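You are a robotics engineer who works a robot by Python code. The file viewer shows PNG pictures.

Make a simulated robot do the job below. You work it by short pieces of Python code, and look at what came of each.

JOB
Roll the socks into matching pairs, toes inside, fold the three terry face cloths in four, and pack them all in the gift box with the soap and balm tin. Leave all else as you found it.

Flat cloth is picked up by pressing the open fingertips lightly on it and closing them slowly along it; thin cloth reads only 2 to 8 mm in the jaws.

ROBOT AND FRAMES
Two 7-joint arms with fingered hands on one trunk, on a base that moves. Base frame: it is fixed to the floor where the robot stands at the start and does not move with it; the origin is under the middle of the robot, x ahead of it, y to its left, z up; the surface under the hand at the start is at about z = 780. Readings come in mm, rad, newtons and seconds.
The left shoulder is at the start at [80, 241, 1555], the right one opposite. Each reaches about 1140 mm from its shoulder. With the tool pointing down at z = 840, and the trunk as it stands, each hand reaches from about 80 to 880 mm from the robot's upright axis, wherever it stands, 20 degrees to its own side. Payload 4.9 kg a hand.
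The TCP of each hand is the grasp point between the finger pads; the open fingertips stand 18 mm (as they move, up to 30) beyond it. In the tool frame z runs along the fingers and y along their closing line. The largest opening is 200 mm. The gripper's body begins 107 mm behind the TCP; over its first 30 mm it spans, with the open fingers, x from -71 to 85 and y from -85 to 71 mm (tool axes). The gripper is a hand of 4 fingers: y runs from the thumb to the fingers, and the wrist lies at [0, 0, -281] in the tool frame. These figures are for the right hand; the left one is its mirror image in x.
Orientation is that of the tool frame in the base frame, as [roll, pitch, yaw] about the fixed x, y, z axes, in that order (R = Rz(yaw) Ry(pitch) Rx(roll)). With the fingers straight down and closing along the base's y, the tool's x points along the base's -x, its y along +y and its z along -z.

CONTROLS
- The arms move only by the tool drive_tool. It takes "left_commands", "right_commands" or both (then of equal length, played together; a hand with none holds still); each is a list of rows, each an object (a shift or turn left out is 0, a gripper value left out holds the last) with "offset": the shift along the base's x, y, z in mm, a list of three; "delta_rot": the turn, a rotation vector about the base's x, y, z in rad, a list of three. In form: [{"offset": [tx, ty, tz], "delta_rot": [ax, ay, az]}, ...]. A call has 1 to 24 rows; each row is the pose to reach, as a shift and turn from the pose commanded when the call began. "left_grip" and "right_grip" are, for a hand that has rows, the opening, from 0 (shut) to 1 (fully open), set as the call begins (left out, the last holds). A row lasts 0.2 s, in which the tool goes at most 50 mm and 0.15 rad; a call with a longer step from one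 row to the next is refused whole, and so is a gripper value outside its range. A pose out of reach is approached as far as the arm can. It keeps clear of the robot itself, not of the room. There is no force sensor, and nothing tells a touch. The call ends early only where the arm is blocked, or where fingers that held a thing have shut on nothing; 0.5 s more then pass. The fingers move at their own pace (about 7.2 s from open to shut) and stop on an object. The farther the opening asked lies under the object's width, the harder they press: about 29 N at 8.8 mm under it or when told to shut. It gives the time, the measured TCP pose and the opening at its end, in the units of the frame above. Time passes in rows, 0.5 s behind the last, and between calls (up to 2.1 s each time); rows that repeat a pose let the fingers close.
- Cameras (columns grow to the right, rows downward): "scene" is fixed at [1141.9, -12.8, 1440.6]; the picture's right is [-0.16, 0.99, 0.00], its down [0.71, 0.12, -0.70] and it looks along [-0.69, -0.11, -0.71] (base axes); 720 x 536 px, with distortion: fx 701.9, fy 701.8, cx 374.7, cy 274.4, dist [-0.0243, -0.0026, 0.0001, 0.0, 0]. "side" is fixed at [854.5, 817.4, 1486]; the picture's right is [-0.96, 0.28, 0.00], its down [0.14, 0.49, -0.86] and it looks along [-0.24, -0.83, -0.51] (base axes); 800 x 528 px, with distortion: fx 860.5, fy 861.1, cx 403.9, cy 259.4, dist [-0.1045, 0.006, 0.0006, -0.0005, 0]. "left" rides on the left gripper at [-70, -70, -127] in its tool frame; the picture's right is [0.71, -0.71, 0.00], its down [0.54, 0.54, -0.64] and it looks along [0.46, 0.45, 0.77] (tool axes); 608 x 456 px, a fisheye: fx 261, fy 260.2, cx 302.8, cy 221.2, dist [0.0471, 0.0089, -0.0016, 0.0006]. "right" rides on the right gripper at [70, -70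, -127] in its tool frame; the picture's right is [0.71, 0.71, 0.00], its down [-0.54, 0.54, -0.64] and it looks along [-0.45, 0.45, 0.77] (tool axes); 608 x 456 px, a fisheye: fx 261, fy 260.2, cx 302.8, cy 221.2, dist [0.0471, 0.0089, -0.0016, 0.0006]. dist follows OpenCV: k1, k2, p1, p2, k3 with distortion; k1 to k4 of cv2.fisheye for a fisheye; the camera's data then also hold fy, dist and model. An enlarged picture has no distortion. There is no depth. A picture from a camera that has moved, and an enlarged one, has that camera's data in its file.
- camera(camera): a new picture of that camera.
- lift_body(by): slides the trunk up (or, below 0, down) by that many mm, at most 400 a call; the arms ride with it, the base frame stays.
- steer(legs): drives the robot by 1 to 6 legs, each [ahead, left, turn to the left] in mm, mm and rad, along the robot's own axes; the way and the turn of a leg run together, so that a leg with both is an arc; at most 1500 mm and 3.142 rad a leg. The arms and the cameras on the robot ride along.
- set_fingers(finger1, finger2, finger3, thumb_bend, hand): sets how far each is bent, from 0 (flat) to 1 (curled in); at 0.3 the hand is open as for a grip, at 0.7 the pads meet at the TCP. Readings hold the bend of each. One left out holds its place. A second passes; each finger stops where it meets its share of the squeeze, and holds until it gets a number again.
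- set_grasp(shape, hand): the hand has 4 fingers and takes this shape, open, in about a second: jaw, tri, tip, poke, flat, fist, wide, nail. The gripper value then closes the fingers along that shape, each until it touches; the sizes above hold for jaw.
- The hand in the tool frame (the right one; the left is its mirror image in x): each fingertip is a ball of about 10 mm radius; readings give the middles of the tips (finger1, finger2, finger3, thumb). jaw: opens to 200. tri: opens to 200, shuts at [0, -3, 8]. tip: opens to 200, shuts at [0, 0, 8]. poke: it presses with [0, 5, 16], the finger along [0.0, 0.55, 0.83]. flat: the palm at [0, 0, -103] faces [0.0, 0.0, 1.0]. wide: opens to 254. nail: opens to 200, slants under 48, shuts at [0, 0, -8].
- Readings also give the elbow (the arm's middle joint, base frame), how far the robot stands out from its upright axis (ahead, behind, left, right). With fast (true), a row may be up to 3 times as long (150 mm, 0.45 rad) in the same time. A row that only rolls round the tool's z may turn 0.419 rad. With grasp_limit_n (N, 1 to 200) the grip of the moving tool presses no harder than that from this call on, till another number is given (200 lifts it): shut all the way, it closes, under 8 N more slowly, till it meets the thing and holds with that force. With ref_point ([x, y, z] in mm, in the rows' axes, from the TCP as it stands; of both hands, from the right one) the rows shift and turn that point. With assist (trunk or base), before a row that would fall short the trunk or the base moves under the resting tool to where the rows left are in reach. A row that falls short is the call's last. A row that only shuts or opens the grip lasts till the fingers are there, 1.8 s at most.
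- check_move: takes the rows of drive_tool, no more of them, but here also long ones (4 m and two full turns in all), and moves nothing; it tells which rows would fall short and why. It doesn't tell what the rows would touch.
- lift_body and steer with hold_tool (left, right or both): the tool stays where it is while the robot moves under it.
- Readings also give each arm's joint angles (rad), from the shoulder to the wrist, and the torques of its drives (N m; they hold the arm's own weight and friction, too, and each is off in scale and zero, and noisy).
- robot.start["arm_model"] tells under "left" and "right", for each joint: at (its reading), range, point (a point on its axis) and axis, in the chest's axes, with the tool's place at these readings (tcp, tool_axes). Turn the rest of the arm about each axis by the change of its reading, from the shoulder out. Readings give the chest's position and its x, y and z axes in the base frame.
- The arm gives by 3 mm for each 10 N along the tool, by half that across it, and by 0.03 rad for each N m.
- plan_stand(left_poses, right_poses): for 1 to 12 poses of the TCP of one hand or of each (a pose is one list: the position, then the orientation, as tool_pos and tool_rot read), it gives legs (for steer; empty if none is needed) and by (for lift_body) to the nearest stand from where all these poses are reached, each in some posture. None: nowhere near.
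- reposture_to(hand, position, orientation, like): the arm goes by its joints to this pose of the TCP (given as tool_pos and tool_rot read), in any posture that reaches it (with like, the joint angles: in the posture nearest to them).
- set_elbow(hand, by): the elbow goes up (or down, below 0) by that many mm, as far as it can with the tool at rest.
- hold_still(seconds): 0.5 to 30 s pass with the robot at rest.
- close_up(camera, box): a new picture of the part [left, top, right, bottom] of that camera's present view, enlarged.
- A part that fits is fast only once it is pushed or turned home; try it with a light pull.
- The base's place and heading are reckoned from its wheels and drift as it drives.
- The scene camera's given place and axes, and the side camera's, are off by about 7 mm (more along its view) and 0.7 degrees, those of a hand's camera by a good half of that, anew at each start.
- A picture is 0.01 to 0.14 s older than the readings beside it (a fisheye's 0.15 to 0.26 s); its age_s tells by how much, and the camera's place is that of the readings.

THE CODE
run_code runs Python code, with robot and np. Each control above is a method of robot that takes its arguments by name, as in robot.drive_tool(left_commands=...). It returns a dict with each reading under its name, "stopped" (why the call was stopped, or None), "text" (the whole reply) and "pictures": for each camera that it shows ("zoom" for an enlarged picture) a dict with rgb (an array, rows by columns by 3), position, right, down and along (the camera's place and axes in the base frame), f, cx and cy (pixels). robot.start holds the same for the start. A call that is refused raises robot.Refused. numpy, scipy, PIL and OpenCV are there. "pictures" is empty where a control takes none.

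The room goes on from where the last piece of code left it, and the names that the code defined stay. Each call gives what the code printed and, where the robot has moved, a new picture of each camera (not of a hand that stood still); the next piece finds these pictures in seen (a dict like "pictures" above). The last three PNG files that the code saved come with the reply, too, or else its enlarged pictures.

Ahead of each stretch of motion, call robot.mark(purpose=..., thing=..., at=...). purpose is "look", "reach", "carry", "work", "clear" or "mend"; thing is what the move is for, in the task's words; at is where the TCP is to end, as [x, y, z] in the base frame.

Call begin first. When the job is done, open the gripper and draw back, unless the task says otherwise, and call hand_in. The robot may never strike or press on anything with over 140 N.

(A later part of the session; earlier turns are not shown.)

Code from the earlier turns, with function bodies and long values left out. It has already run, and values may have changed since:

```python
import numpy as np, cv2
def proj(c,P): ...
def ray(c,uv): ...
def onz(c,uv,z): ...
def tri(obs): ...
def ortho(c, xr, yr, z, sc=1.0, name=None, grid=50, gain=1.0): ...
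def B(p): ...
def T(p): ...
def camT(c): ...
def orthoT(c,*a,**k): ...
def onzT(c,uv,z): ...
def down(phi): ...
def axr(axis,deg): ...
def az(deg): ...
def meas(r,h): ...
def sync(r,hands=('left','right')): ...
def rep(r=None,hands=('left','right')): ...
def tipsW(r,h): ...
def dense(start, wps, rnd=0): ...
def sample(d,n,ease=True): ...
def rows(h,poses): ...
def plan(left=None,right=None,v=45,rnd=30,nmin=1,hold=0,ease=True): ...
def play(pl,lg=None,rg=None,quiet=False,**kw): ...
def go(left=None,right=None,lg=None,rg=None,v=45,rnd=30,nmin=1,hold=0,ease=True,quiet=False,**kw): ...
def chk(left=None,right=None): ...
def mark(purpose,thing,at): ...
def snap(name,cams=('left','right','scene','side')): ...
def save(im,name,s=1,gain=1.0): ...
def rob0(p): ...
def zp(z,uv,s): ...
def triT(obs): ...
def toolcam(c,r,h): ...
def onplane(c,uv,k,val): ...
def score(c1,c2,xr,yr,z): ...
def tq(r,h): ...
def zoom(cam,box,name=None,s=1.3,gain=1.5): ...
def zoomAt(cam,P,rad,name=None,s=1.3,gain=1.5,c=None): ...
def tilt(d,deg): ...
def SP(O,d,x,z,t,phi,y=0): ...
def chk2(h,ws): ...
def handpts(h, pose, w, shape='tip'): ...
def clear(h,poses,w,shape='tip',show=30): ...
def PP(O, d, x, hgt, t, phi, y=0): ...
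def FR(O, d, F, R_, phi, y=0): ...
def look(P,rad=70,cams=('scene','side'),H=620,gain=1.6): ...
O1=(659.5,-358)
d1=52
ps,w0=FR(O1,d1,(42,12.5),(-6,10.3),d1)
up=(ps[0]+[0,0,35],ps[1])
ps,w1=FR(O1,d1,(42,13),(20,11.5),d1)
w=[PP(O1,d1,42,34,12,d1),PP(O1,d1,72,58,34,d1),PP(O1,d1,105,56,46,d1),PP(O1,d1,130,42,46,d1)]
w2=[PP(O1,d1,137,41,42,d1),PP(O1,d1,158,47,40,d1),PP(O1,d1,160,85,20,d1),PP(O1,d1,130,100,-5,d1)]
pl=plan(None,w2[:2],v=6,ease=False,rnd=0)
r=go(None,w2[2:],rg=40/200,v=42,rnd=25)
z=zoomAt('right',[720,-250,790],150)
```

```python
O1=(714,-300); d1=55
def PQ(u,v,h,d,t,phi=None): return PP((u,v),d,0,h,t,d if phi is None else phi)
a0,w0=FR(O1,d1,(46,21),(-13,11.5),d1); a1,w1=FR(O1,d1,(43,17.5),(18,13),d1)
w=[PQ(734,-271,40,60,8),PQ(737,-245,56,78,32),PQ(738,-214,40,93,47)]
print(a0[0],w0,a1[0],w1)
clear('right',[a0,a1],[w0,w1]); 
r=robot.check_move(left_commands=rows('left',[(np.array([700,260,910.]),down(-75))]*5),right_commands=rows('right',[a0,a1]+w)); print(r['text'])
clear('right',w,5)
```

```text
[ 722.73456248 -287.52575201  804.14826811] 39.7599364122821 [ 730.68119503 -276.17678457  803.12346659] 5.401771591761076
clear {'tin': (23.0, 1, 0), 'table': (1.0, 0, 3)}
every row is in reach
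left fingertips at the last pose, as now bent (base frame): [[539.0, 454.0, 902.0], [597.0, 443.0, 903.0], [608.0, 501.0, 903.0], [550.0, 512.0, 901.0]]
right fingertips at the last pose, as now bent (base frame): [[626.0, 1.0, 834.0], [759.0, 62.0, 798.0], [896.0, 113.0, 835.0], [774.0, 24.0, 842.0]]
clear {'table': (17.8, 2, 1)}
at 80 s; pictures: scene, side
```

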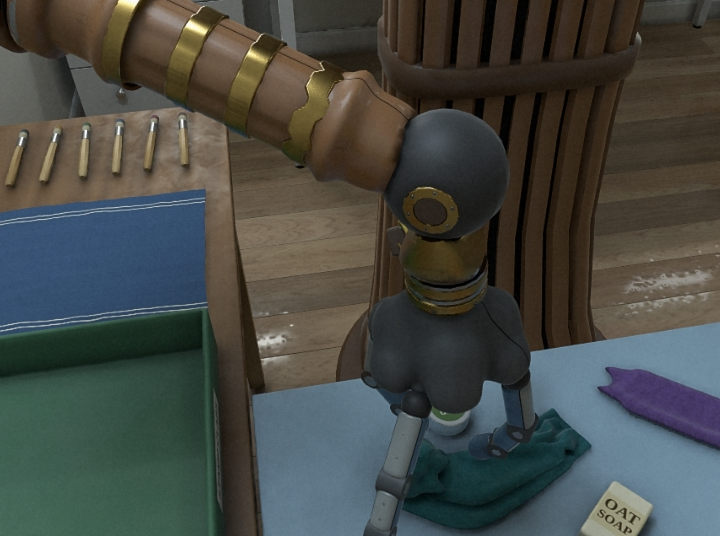

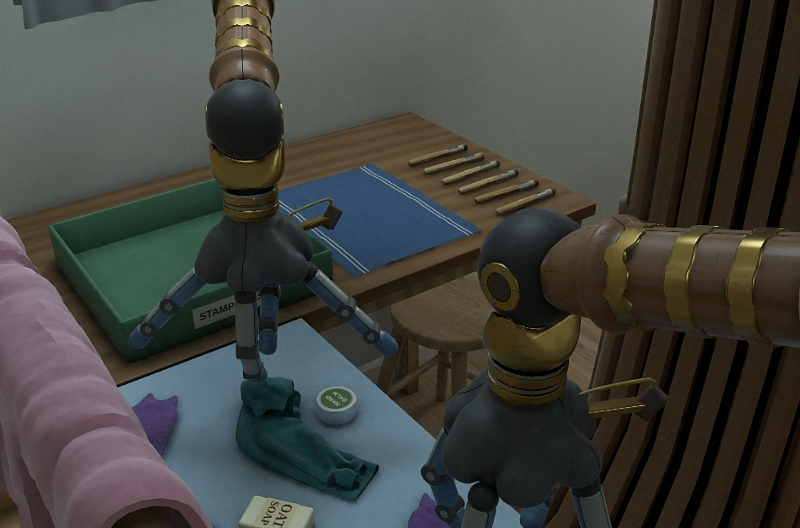

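```python
mark('reach','teal socks, roll',a0[0])
r=go([([700,260,910],down(-75))],[(a0[0]+[-2,-3,45],a0[1]),a0],v=25,rnd=20,quiet=True)
r=go(None,[a1],rg=0,nmin=6,hold=2,ease=False,rnd=0,grasp_limit_n=8)
print(r['right_fingertips'])
look([730,-275,800],60,cams=('scene','side','right'))
```

```text
right pos [ 729.5 -275.8  803.9] err [-1.2  0.4  0.8] roterr 0.1 y [0.57 0.81 0.18] z [ 0.1   0.14 -0.98] w 0.0 tip q [ 1.25  1.02 -2.34  1.8   0.75 -0.92  0.04]
t 84.8 stopped None base [257. -16.] 0.0 chest z 1555.3
[[136.9, -0.2, -6.0], [0.2, 12.6, 10.0], [-137.4, 0.3, -5.9], [-0.3, -12.1, 9.4]]
at 85 s; pictures: scene, right, left, side, look.png
```

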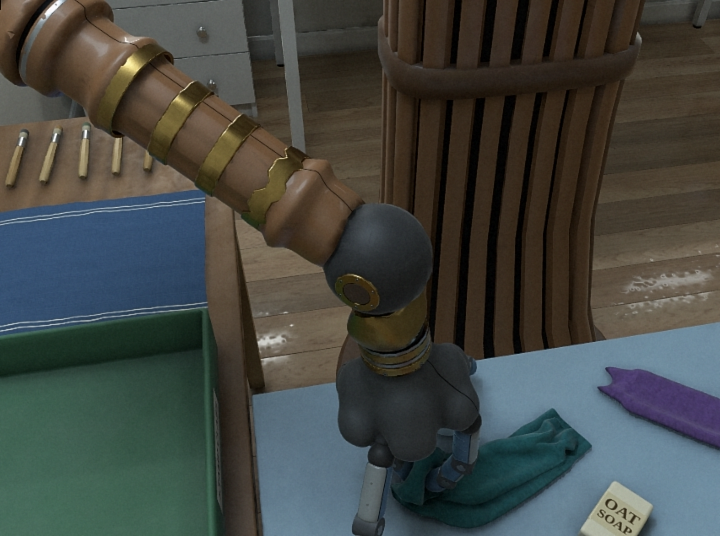

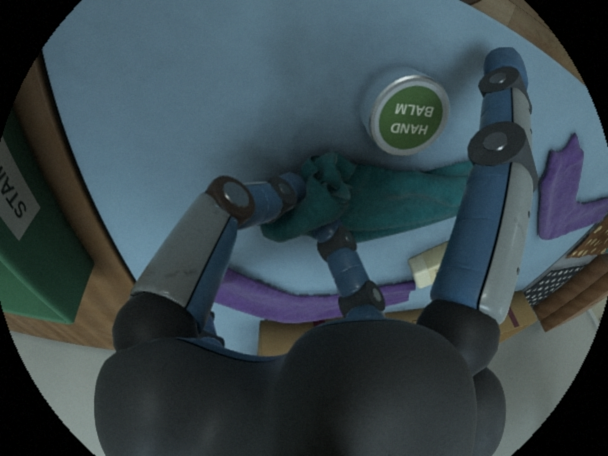

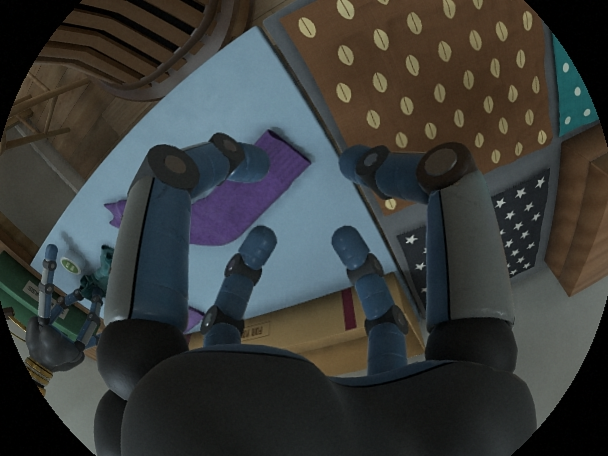

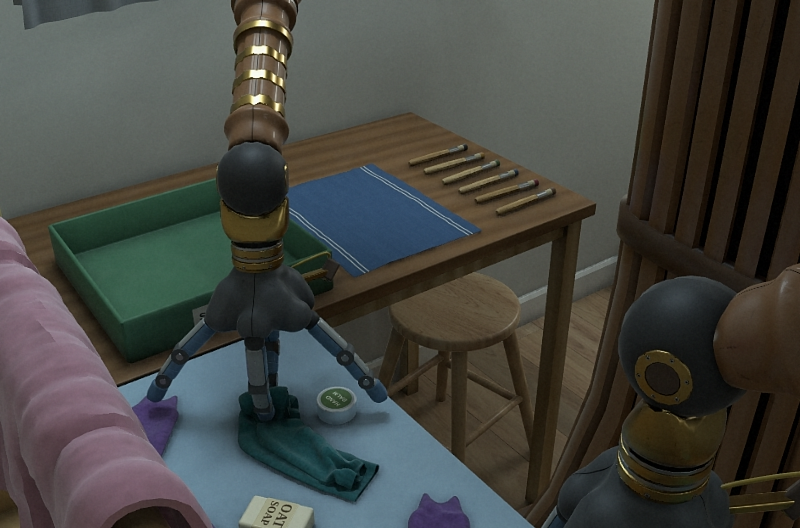

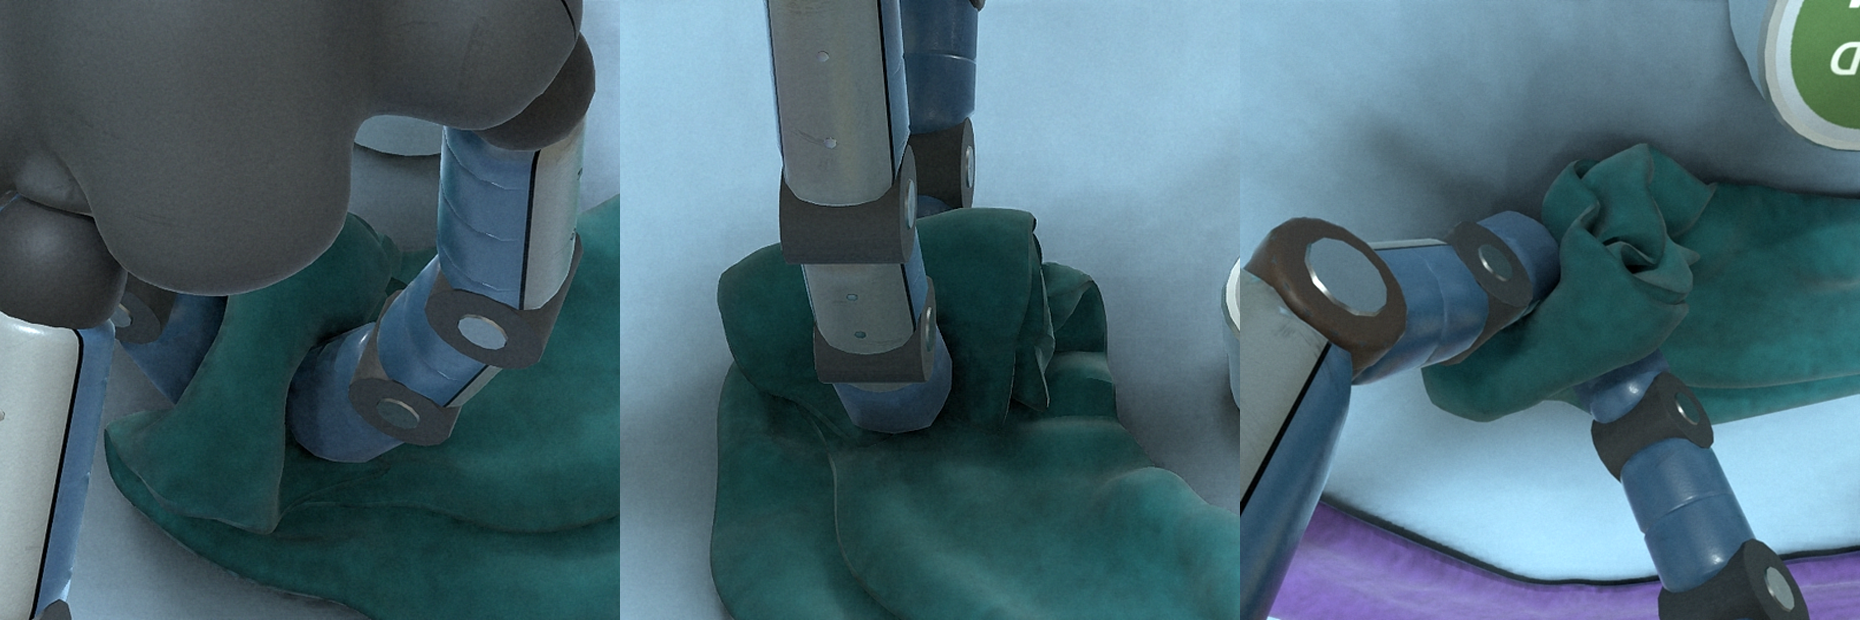

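```python
mark('work','teal socks, roll',w[-1][0])
r=go(None,w,v=36,rnd=15)
look([738,-235,805],60,cams=('scene','left','right'))
```

```text
right pos [ 736.2 -208.1  825.6] err [-1.5  0.1  0.1] roterr 0.3 y [-0.03  0.68 -0.73] z [ 0.04 -0.73 -0.68] w 0.0 tip q [ 0.26  0.99 -2.25  1.42  0.92 -1.74 -0.03]
t 87.9 stopped None base [257. -16.] 0.0 chest z 1555.1
at 88 s; pictures: scene, right, side, look.png
```

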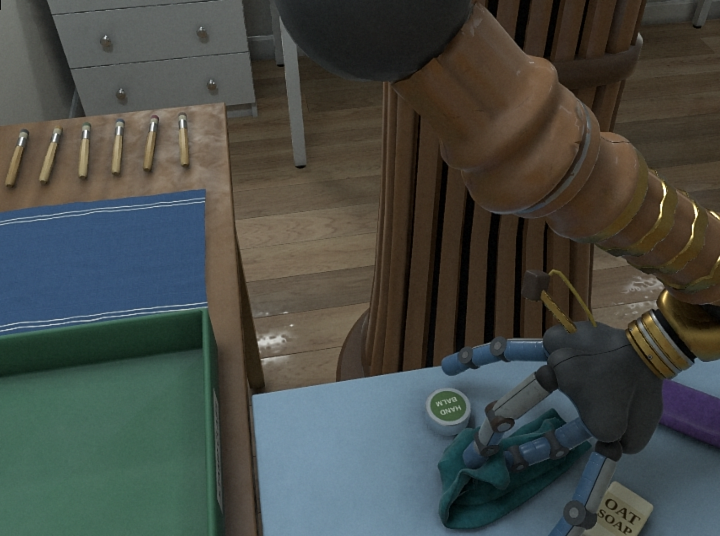

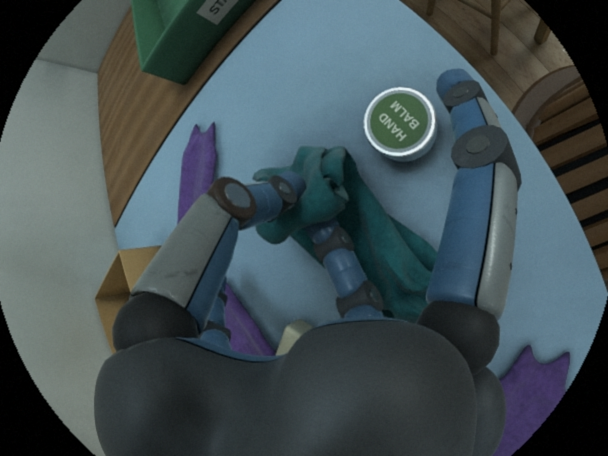

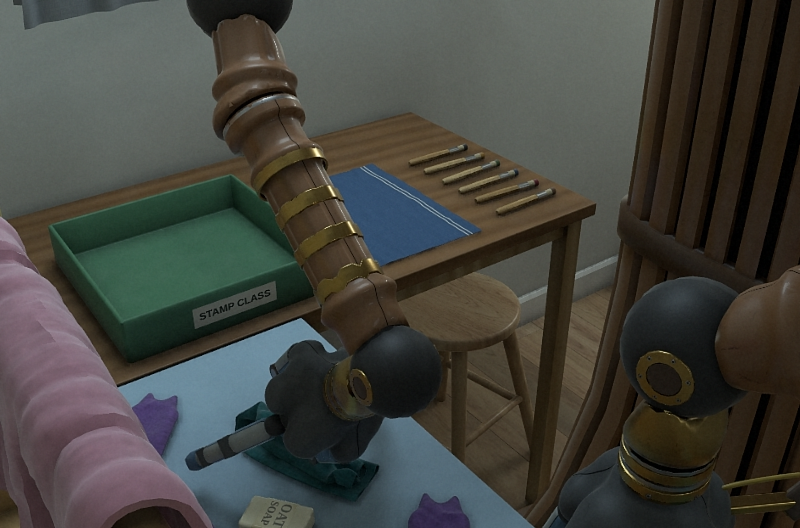

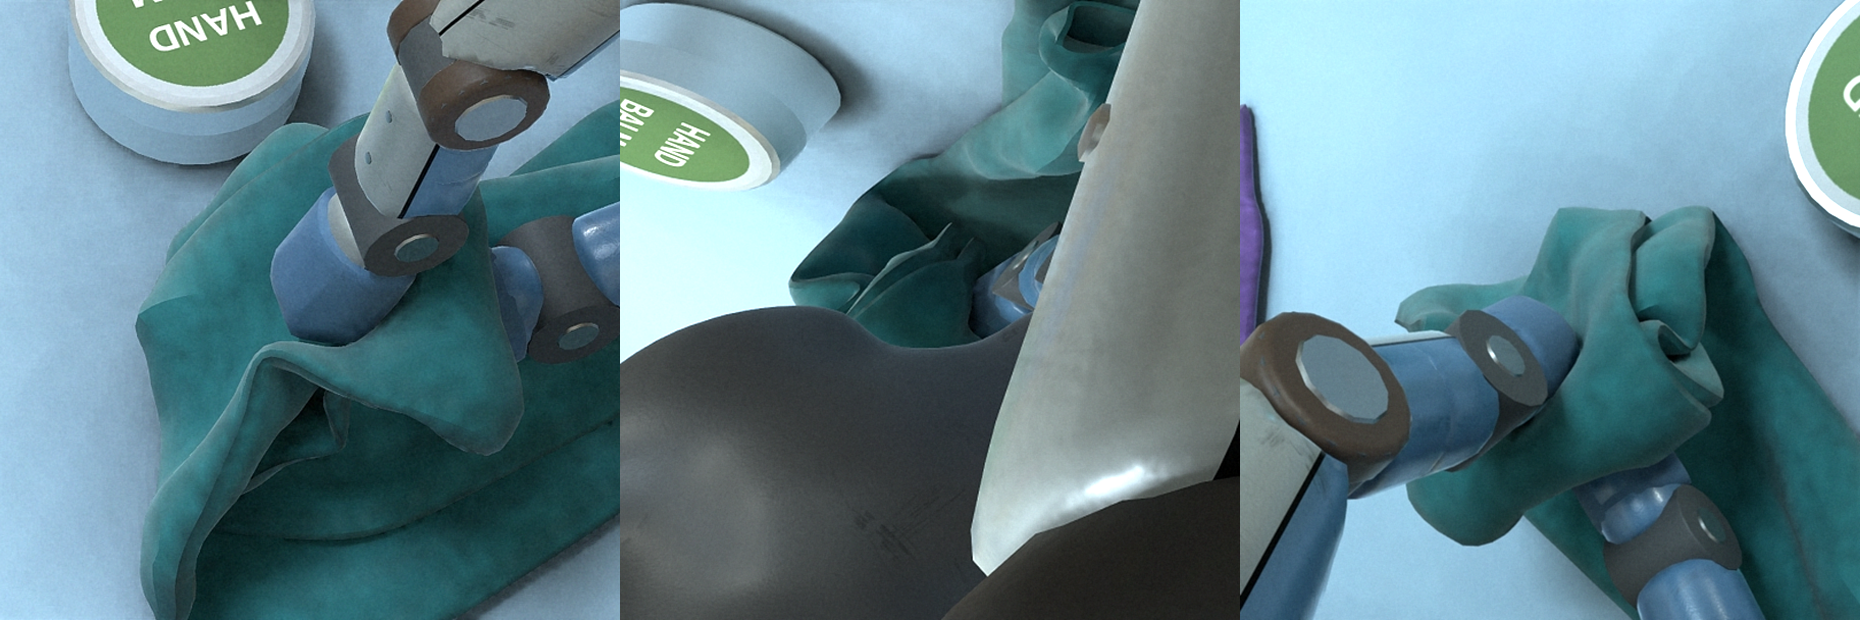

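```python
r=go(None,[PQ(738,-203,36,96,45)],nmin=3,quiet=True)
w2=[PQ(738,-200,42,96,44),PQ(735,-176,50,98,42),PQ(733,-172,90,98,20),PQ(740,-195,105,98,-5)]
mark('clear','teal socks, roll',w2[-1][0])
pl=plan(None,w2[:2],v=6,ease=False,rnd=0); clear('right',pl['right'],22)
r=play(pl,rg=22/200,quiet=True)
r=go(None,w2[2:],rg=45/200,v=42,rnd=25)
look([738,-215,800],65,cams=('scene','side','left'))
z=zoomAt('right',[735,-200,790],140)
orthoT(z,(640,840),(-320,-50),795,3.5,'a.png',25,1.7)
```

```text
clear {'table': (15.3, 0, 1)}
right pos [ 738.9 -196.4  893.3] err [-1.2 -0.7  0.3] roterr 0.3 y [-0.14  0.99  0.09] z [-0.01  0.08 -1.  ] w 45.1 tip q [ 0.91  1.21 -2.26  1.94  0.96 -1.05 -0.42]
t 93.2 stopped None base [256. -16.] 0.0 chest z 1555.0
at 93 s; pictures: scene, right, side, look.png, a.png
```

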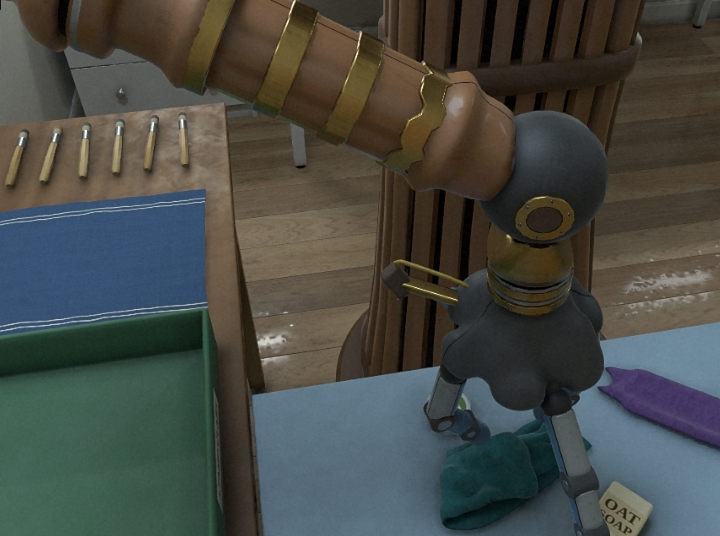

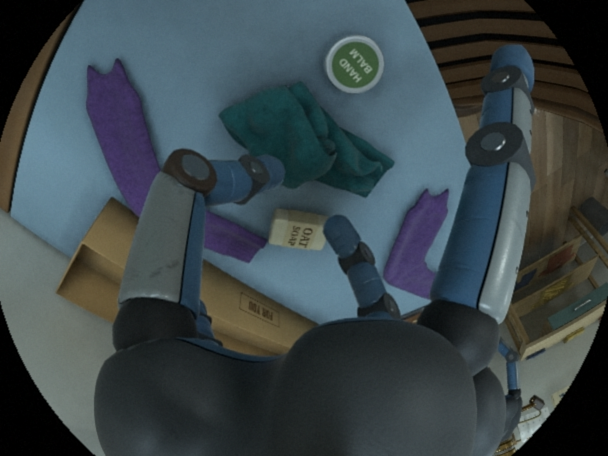

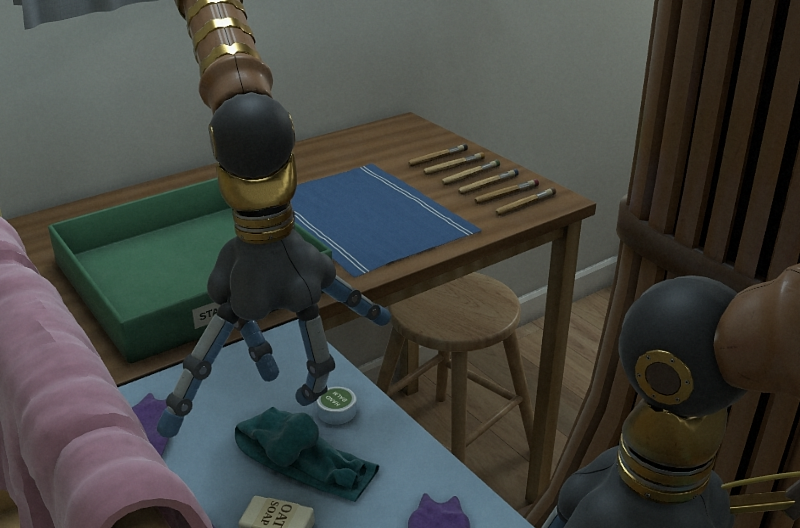

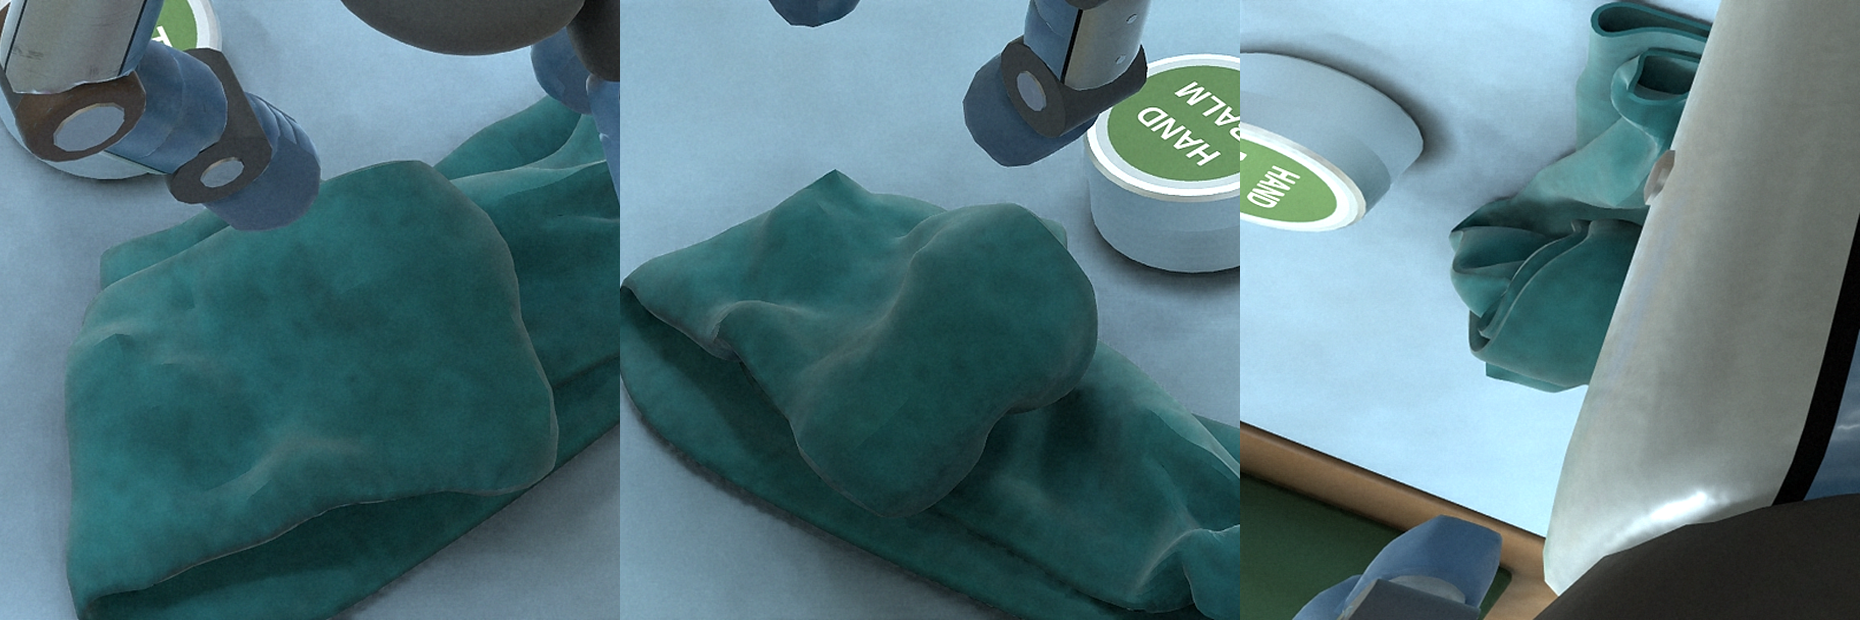

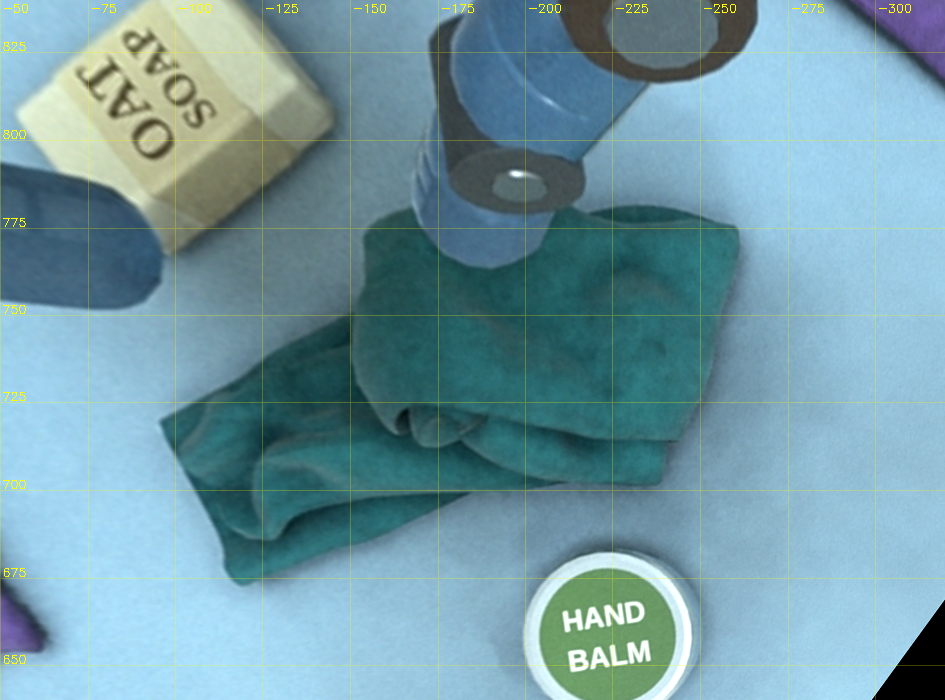

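```python
O1=(740,-252); d1=92
a0,w0=FR(O1,d1,(84,25),(22,22),d1); a1,w1=FR(O1,d1,(78,24),(54,22),d1)
print(a0[0],w0,a1[0],w1); clear('right',[a0,a1],[w0,w1])
mark('reach','teal socks, roll',a0[0])
r=go(None,[(a0[0]+[0,0,40],a0[1]),a0],rg=w0/200,v=20,rnd=10,quiet=True)
r=go(None,[a1],rg=0,nmin=7,hold=2,ease=False,rnd=0,grasp_limit_n=8)
print(r['right_fingertips'])
look([738,-200,805],65,cams=('scene','side','right'))
```

```text
[ 738.16382037 -199.41869505  811.49065117] 42.07253821135398 [ 737.71981918 -186.70416454  810.97236607] 4.0831891575845916
clear {'table': (11.5, 0, 3)}
right pos [ 737.3 -187.7  811.2] err [-0.5 -0.9  0.2] roterr 0.3 y [-0.04  1.    0.09] z [-0.01  0.09 -1.  ] w 0.0 tip q [ 0.89  1.07 -2.3   1.76  0.88 -0.99 -0.37]
t 96.9 stopped None base [256. -16.] 0.0 chest z 1555.0
[[129.2, -0.1, -0.5], [1.5, 15.9, 9.5], [-128.7, 0.7, 0.4], [0.1, -9.9, 10.4]]
at 97 s; pictures: scene, right, side, look.png
```

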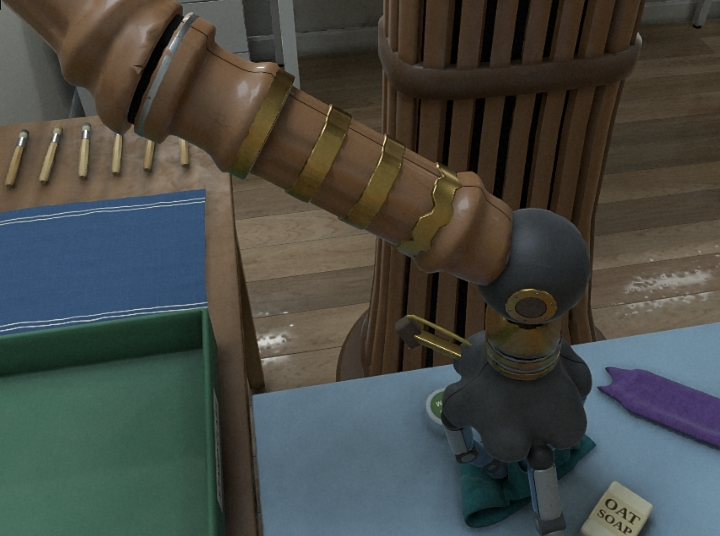

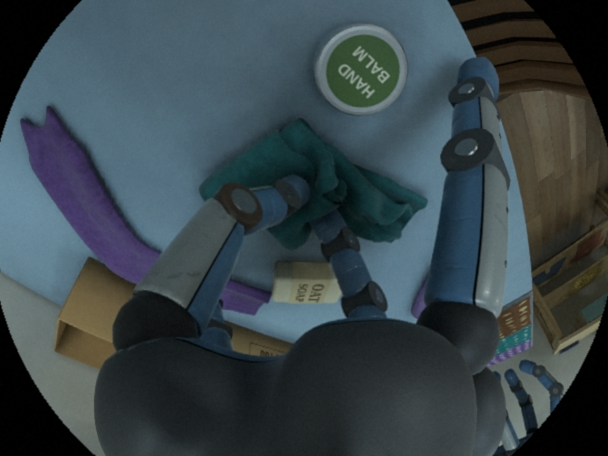

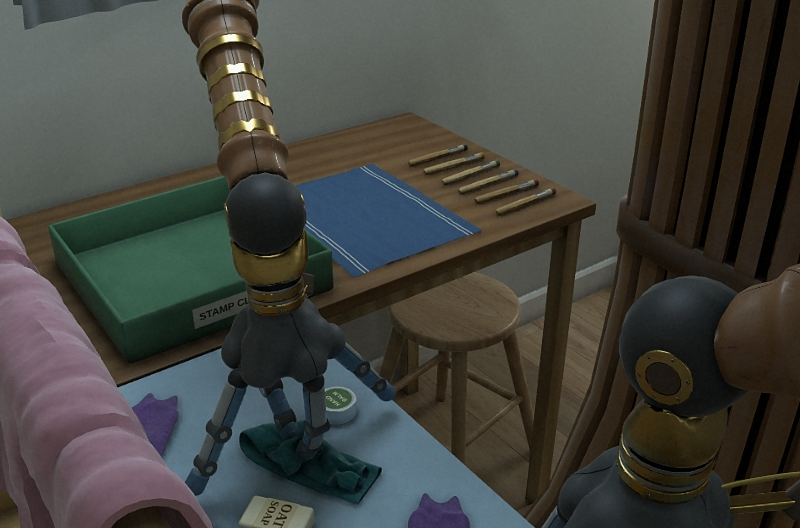

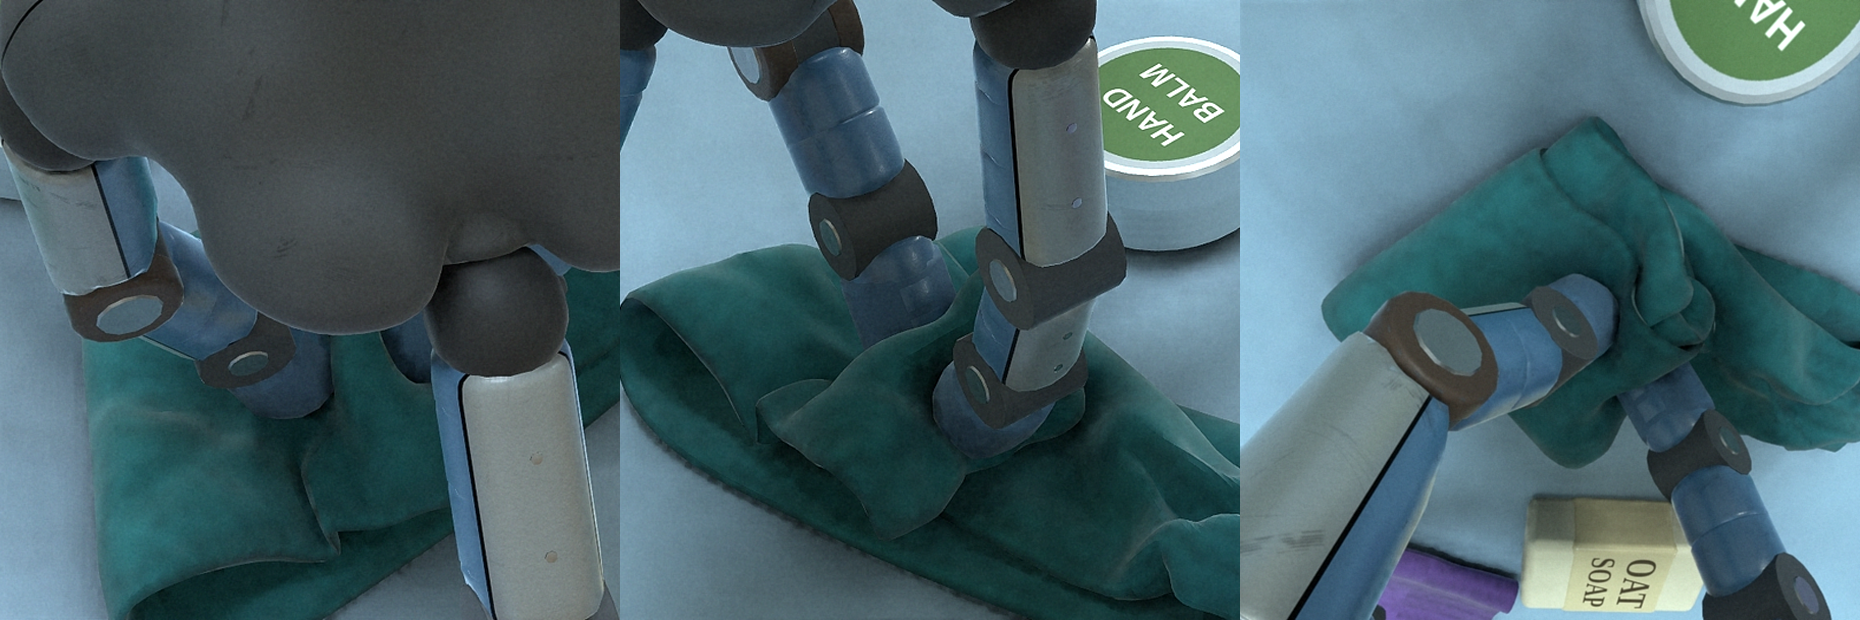

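```python
w=[PP(O1,d1,60,48,12,d1),PP(O1,d1,48,55,36,d1),PP(O1,d1,40,46,52,d1)]
chk2('right',w); pl=plan(None,w,v=36,rnd=15); clear('right',pl['right'],5)
mark('work','teal socks, roll',w[-1][0])
r=play(pl)
look([738,-220,810],60,cams=('scene','left','right'))
```

```text
right ['every row is in reach']
clear {'soap': (28.1, 9, 1), 'table': (17.3, 0, 3)}
right pos [ 737.7 -205.9  831.1] err [-0.7 -0.2  0.2] roterr 0.2 y [-0.02  0.62 -0.79] z [ 0.03 -0.79 -0.62] w 0.0 tip q [ 0.21  0.96 -2.22  1.34  0.93 -1.81 -0.04]
t 101.6 stopped None base [257. -16.] 0.0 chest z 1554.2
at 102 s; pictures: scene, right, side, look.png
```

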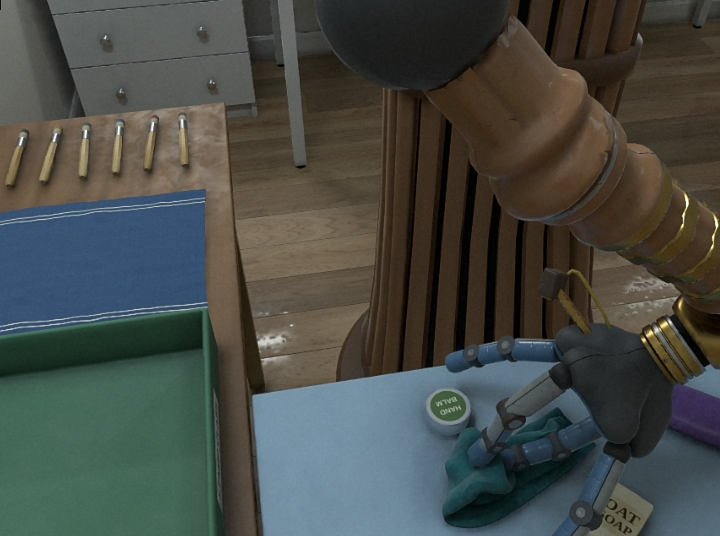

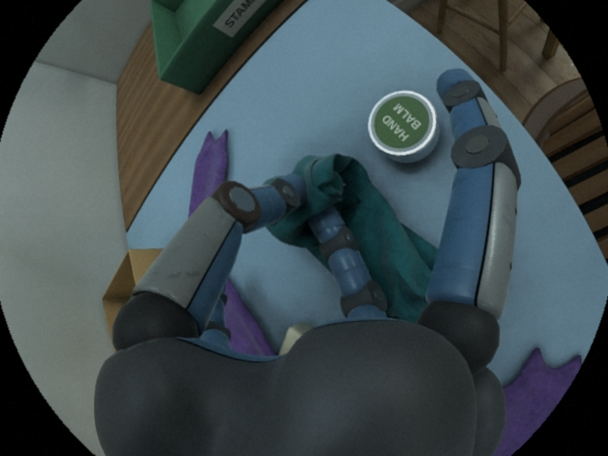

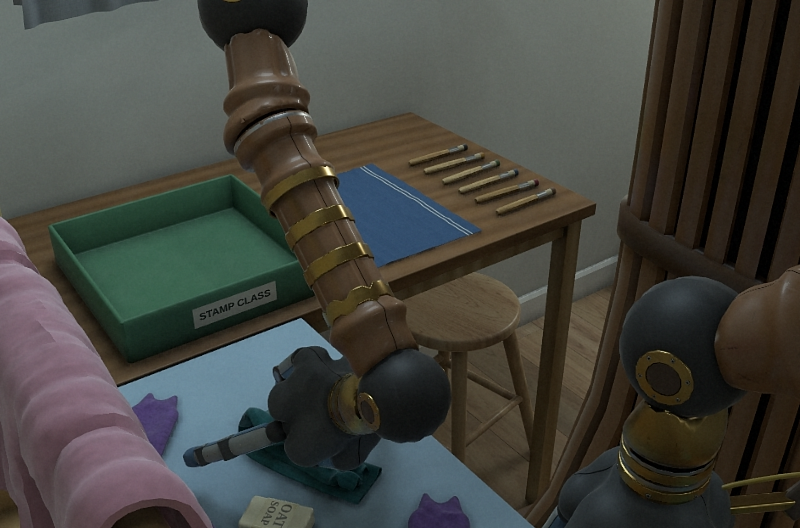

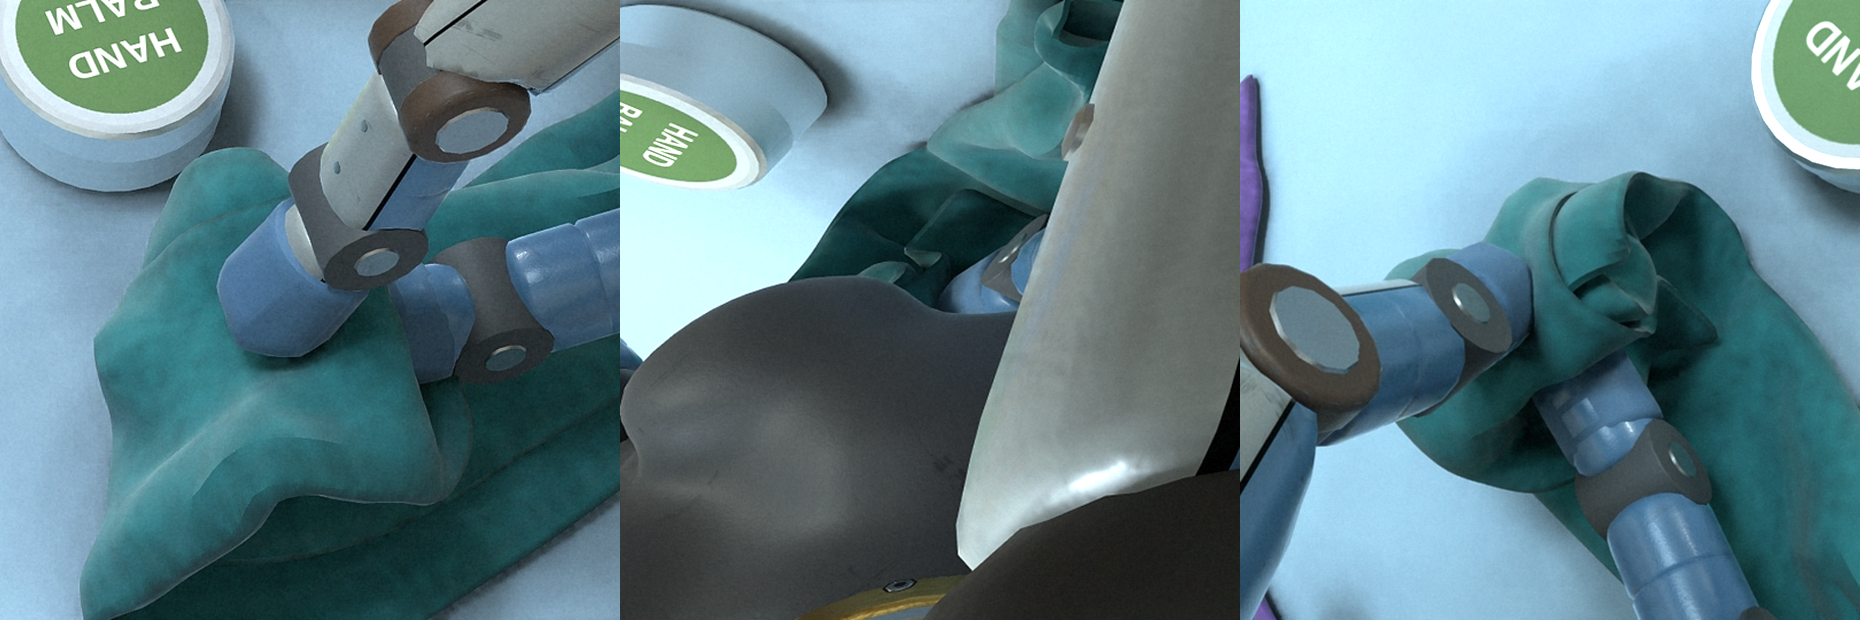

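```python
r=go(None,[PP(O1,d1,42,32,45,d1)],nmin=3,quiet=True)
w2=[PP(O1,d1,43,38,45,d1),PP(O1,d1,70,46,43,d1),PP(O1,d1,78,90,20,d1+6),PP(O1,d1,55,108,-5,d1+8)]
mark('clear','teal socks, roll',w2[-1][0])
pl=plan(None,w2[:2],v=6,ease=False,rnd=0); clear('right',pl['right'],22)
r=play(pl,rg=22/200,quiet=True)
r=go(None,w2[2:],rg=45/200,v=42,rnd=25)
look([735,-200,800],65,cams=('scene','side','right'))
z=zoomAt('right',[735,-200,790],140)
orthoT(z,(640,840),(-320,-50),800,3.5,'a.png',25,1.7)
```

```text
clear {'soap': (27.9, 0, 1), 'table': (11.5, 0, 1)}
right pos [ 737.6 -198.6  895.9] err [-0.5 -0.9 -0.1] roterr 0.3 y [-0.18  0.98  0.09] z [-0.    0.09 -1.  ] w 45.8 tip q [ 0.94  1.2  -2.25  1.96  0.94 -1.07 -0.47]
t 106.9 stopped None base [257. -16.] 0.0 chest z 1554.3
at 107 s; pictures: scene, right, side, look.png, a.png
```

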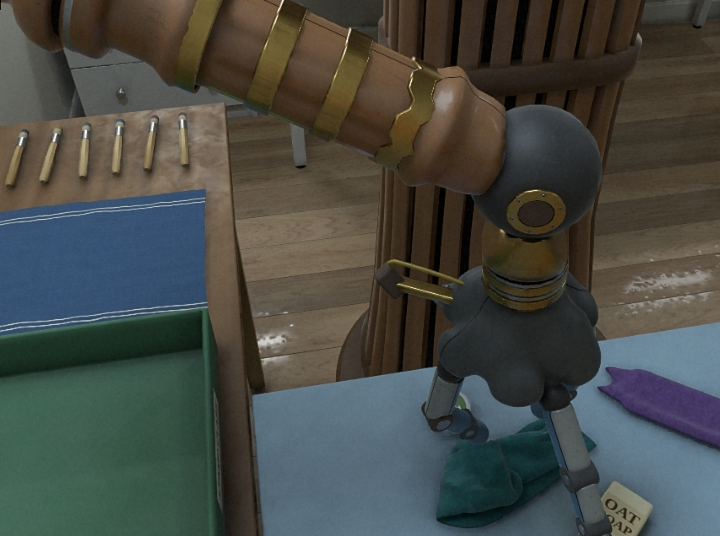

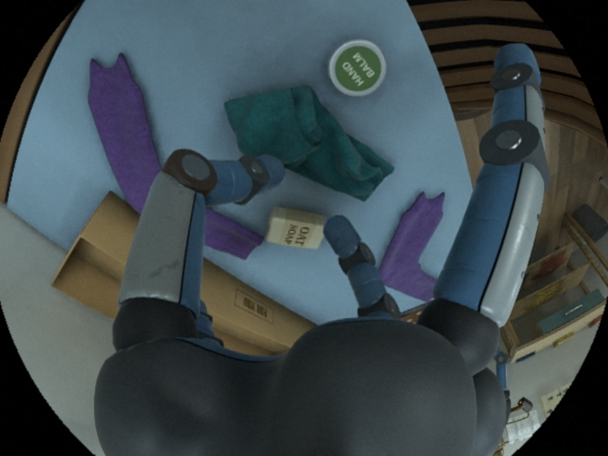

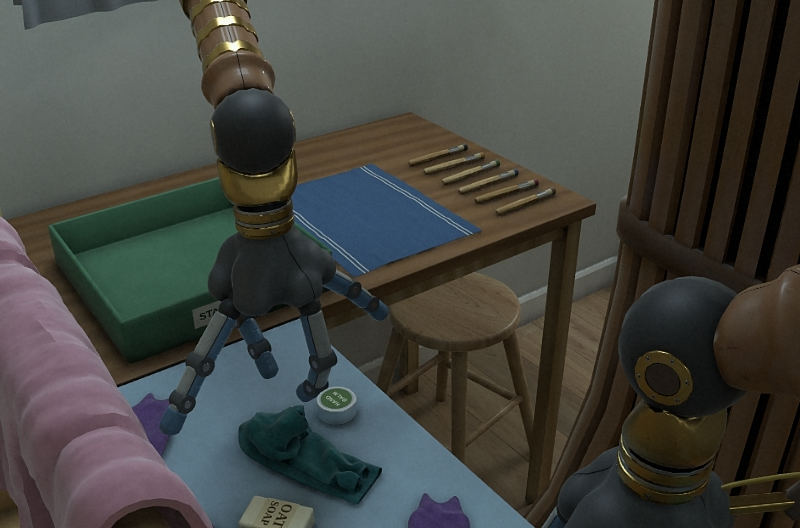

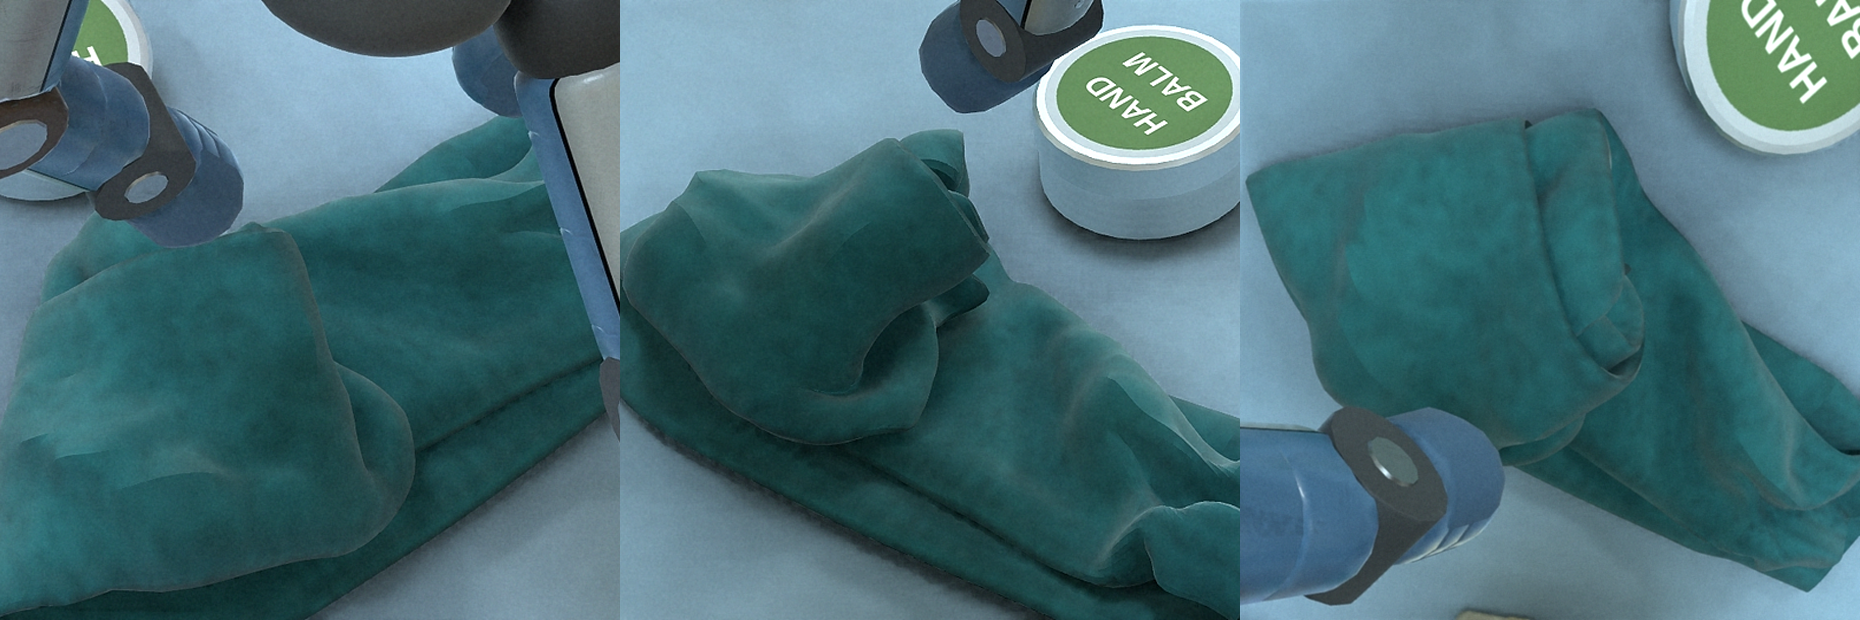

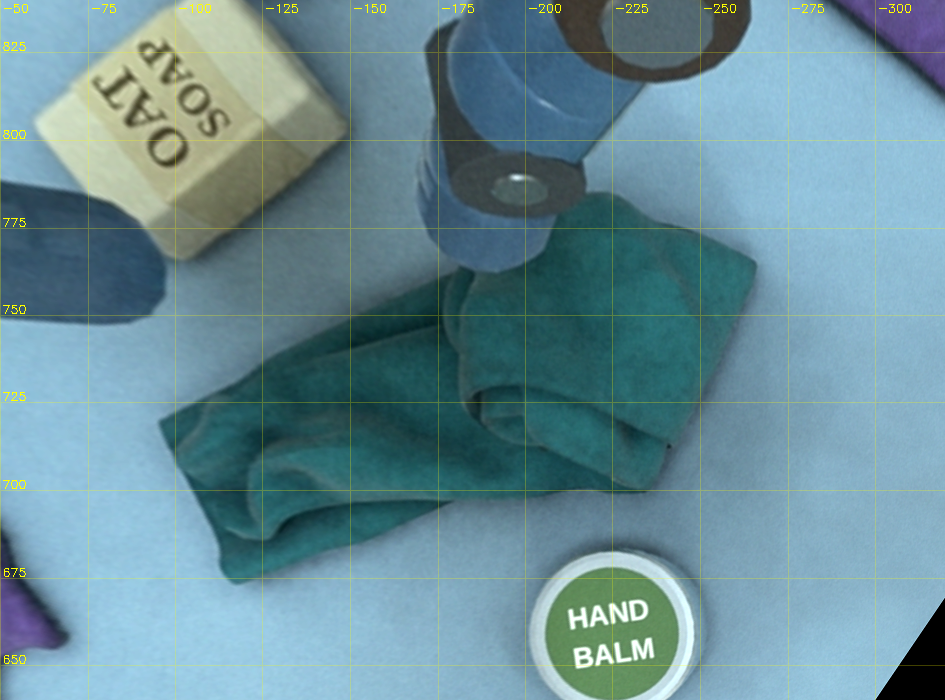

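```python
O1=(735,-251); d1=80
a0,w0=FR(O1,d1,(68,23),(-14,11.5),d1); am,wm=FR(O1,d1,(61,21),(8,13),d1); a1,w1=FR(O1,d1,(55,20),(30,18),d1)
w=[PQ(741,-203,42,88,18),PQ(736,-190,53,102,38),PQ(730,-176,43,112,50)]
print(w0,wm,w1); clear('right',[a0,am,a1],[w0,wm,w1]); clear('right',w,8); chk2('right',[a0,a1]+w)
mark('reach','teal socks, roll',a0[0])
r=go(None,[(a0[0]+[0,-3,50],a0[1]),a0],rg=w0/200,v=22,rnd=10,quiet=True)
r=go(None,[am,a1],rg=0,nmin=10,hold=2,ease=False,rnd=0,grasp_limit_n=8)
print(r['right_fingertips'])
look([740,-210,805],65,cams=('scene','side','right'))
```

```text
62.80247580839597 33.600373133029585 5.079872407968907
clear {'table': (1.0, 0, 3)}
clear {'soap': (17.0, 2, 2), 'table': (17.8, 2, 1)}
right ['every row is in reach']
right pos [ 741.7 -209.5  807.3] err [-0.6  0.3  0.3] roterr 0.2 y [0.17 0.98 0.08] z [ 0.02  0.08 -1.  ] w 0.1 tip q [ 1.    1.01 -2.27  1.76  0.82 -1.04 -0.26]
t 112.7 stopped None base [256. -16.] 0.0 chest z 1554.3
[[138.1, -0.7, -6.6], [-1.1, 14.8, 9.8], [-137.7, -0.5, -7.3], [0.3, -12.5, 10.3]]
at 113 s; pictures: scene, right, side, look.png
```

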